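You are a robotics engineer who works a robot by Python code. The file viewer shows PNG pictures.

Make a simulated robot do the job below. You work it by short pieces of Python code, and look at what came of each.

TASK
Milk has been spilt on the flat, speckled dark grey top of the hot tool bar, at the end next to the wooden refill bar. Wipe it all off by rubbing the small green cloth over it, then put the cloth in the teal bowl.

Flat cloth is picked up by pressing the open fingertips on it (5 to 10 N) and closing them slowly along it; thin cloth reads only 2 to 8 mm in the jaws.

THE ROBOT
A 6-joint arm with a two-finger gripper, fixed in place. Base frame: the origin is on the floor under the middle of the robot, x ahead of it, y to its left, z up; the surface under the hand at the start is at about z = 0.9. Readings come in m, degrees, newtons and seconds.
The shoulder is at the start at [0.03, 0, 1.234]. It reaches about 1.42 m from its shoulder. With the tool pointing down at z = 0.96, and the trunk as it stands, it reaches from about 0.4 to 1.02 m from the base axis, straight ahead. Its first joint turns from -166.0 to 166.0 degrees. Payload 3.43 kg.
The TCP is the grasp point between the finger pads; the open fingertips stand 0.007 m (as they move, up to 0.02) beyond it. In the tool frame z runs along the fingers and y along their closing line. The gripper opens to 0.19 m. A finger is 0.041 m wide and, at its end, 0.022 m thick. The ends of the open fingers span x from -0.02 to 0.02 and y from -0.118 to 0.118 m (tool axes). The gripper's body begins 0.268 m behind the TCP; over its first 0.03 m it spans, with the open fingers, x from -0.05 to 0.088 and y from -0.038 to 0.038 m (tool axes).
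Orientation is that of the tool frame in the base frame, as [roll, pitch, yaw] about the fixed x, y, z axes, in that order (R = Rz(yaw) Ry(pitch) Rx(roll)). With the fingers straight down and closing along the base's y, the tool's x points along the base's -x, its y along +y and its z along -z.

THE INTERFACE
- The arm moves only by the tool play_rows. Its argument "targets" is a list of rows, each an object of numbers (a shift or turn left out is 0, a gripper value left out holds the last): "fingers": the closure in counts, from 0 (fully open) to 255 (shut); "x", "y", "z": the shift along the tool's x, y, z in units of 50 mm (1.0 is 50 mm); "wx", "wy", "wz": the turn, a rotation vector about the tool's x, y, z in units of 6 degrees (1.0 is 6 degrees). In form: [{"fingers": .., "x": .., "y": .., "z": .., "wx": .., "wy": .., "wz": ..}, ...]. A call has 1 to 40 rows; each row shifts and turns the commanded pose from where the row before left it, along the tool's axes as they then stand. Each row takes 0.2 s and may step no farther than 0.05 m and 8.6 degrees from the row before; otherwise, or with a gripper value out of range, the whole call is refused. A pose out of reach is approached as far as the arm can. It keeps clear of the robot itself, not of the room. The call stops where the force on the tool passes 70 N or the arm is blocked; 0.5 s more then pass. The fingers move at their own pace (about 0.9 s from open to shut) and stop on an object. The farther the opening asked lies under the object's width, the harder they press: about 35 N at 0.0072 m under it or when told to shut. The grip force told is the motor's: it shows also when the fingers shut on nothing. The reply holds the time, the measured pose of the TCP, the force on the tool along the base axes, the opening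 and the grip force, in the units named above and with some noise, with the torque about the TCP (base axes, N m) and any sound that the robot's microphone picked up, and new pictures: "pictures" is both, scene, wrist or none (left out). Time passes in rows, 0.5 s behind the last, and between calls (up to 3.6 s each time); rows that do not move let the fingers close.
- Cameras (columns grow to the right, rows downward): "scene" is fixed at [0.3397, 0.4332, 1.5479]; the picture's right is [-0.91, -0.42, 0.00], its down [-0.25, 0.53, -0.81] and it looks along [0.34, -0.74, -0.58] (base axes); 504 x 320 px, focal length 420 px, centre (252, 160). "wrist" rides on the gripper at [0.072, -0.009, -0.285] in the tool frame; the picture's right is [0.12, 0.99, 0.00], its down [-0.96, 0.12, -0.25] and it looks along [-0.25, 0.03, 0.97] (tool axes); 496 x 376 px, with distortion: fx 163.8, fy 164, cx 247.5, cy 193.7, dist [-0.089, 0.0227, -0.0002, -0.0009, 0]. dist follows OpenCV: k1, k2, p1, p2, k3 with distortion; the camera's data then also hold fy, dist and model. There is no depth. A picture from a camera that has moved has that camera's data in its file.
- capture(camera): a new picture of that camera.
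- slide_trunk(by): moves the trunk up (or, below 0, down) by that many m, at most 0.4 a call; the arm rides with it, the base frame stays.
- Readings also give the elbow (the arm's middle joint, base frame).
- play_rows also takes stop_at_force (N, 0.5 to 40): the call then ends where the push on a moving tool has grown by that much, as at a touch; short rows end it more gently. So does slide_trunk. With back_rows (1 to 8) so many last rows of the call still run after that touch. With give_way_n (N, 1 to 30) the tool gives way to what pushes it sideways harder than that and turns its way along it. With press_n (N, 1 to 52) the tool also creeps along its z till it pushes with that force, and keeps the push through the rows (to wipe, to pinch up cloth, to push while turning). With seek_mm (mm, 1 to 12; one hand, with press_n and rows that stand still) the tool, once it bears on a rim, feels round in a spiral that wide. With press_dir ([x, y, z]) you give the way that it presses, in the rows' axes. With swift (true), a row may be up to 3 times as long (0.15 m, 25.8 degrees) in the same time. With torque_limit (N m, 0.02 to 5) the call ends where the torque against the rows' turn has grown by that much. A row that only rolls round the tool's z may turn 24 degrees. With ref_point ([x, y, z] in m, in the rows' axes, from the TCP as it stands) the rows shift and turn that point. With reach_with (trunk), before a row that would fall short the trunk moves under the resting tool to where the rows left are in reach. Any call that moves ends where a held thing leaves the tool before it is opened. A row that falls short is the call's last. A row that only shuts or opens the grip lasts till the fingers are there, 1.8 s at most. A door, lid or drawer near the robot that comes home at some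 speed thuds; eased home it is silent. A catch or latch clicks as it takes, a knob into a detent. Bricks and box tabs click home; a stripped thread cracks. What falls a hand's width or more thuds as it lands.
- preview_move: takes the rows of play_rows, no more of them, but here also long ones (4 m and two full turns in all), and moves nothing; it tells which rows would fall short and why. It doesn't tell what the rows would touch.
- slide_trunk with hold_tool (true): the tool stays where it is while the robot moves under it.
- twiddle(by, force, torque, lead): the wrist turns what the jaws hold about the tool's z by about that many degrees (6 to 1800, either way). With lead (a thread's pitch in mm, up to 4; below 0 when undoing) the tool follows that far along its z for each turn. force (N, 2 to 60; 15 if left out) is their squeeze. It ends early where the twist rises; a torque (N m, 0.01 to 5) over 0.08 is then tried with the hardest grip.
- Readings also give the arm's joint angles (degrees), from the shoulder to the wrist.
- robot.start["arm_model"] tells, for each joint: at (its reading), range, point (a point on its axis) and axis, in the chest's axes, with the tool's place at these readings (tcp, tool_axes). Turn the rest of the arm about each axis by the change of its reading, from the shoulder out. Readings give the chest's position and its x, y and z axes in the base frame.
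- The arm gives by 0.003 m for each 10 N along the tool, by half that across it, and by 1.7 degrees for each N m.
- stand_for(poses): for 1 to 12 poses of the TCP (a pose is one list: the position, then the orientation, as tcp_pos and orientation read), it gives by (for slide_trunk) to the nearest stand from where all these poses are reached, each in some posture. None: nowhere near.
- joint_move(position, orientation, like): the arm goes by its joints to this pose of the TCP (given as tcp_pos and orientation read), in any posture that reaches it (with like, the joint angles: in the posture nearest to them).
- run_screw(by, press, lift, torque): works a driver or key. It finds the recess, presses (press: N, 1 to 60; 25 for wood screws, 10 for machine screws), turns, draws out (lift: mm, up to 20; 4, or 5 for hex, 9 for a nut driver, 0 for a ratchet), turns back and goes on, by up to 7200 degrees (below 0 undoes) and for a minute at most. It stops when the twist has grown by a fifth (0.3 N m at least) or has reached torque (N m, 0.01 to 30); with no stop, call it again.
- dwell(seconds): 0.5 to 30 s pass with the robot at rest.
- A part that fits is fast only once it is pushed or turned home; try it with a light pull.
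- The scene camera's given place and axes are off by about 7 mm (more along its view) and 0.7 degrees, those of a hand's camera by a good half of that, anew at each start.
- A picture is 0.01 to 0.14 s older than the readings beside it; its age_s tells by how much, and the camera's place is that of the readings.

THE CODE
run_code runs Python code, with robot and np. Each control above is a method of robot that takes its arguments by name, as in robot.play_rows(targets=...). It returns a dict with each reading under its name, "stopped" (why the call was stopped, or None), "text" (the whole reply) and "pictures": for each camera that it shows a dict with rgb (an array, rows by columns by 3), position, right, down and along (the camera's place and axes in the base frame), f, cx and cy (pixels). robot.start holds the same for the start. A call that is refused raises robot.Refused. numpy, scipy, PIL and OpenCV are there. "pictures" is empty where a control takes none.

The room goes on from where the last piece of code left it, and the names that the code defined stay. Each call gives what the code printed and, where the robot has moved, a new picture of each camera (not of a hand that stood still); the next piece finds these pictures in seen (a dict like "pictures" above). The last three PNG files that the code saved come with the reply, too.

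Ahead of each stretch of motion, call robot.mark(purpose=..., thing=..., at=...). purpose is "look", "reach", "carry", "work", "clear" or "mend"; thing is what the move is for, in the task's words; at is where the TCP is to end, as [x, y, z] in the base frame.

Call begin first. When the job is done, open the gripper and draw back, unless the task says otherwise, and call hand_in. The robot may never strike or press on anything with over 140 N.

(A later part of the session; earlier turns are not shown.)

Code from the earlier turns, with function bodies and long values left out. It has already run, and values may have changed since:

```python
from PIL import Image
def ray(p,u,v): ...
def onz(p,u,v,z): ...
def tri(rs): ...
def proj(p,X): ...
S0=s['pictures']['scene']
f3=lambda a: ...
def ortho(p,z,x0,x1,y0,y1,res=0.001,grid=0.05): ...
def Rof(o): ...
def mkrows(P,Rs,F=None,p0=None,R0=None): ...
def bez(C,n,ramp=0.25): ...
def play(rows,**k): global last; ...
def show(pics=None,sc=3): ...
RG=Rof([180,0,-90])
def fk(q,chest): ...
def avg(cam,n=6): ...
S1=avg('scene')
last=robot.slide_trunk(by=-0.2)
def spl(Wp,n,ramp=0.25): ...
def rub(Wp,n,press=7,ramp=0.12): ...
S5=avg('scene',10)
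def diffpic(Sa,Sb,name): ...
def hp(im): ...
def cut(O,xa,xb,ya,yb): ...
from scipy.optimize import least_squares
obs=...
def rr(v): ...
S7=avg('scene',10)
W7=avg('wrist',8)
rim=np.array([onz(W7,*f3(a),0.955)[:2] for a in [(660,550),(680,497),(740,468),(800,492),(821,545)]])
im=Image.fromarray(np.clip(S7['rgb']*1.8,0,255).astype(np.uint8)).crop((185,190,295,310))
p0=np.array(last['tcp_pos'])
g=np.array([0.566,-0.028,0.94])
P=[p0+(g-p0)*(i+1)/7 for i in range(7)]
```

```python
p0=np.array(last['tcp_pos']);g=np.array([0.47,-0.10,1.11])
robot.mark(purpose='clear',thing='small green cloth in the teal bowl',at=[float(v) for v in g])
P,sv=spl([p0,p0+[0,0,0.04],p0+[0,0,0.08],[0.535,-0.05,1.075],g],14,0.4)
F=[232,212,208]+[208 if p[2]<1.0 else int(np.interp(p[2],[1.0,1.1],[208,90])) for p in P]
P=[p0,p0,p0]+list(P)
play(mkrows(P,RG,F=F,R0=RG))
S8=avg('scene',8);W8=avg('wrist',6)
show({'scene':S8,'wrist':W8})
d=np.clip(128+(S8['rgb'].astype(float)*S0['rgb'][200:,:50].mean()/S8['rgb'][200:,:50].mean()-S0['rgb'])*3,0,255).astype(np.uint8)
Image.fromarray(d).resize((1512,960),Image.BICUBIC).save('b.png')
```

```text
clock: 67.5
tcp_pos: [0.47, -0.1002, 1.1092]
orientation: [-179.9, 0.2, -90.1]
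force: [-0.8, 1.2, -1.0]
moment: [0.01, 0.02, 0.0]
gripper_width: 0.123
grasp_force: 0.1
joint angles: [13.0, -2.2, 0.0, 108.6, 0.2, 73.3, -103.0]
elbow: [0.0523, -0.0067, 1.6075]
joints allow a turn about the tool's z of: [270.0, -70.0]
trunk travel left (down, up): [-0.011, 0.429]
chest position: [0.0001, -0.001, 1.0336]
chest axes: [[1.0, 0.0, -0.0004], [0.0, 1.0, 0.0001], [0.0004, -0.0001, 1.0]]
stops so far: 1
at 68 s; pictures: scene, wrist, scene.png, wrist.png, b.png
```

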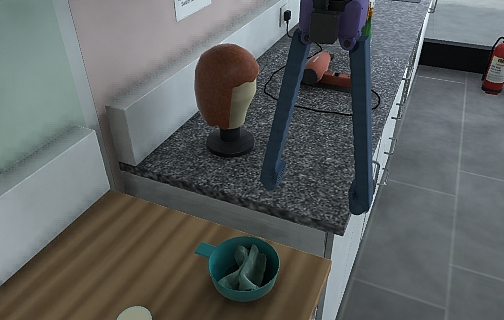

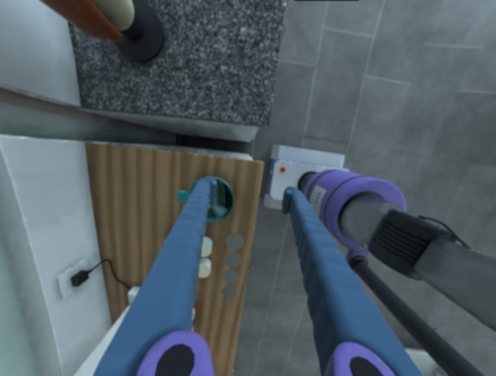

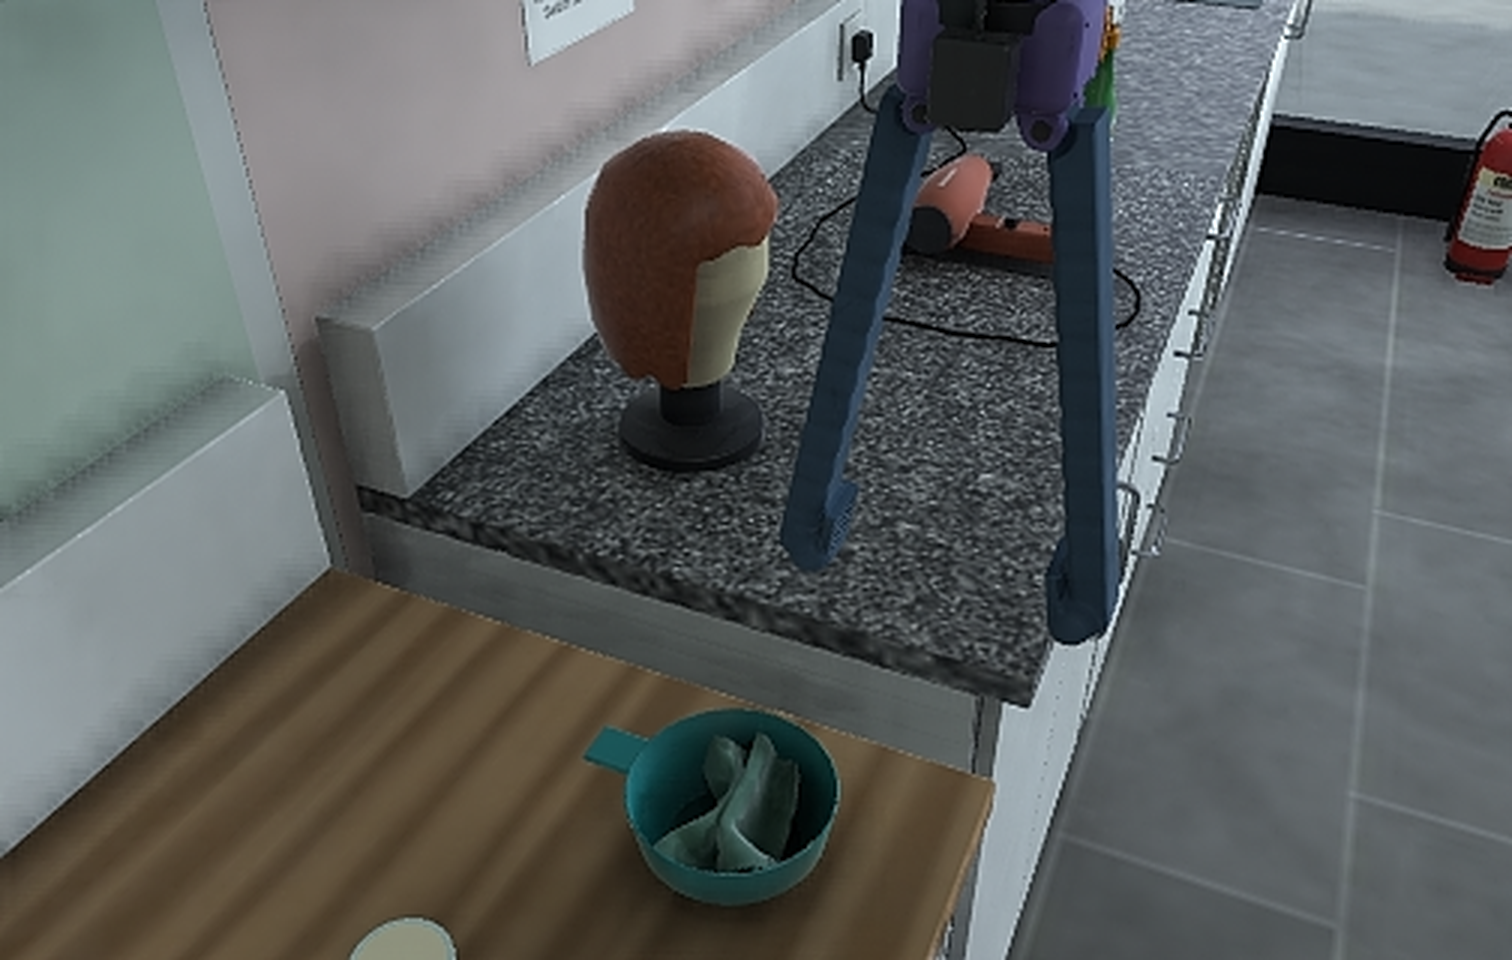

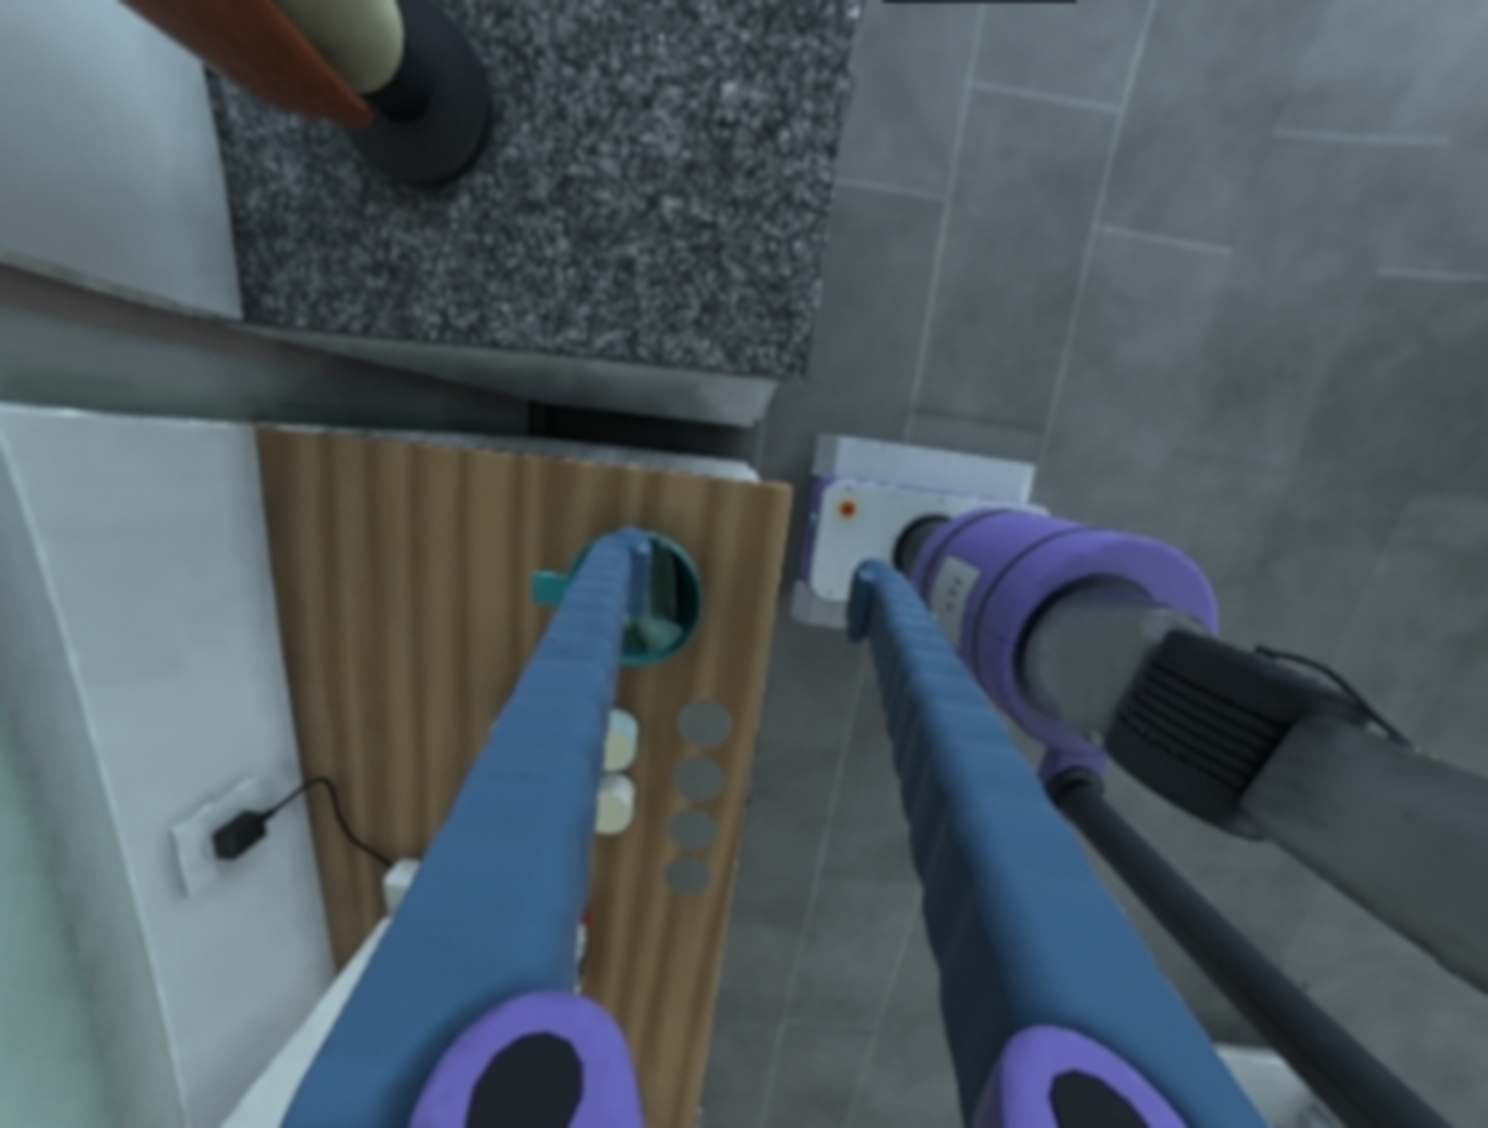

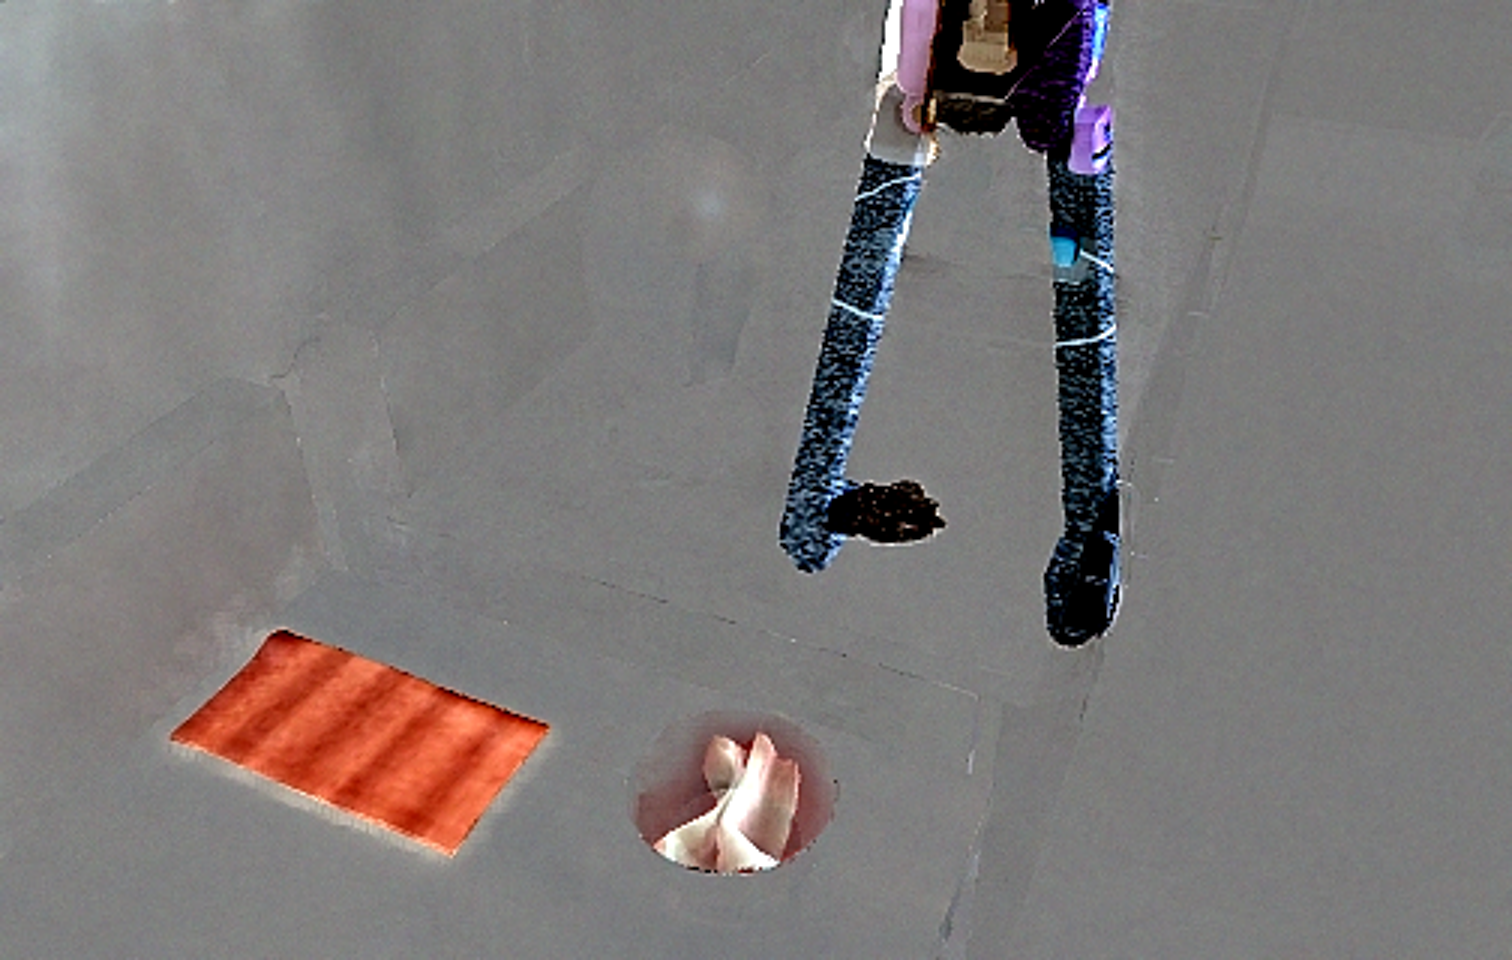

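Request:
hand_in()

```text
Handed in.
```

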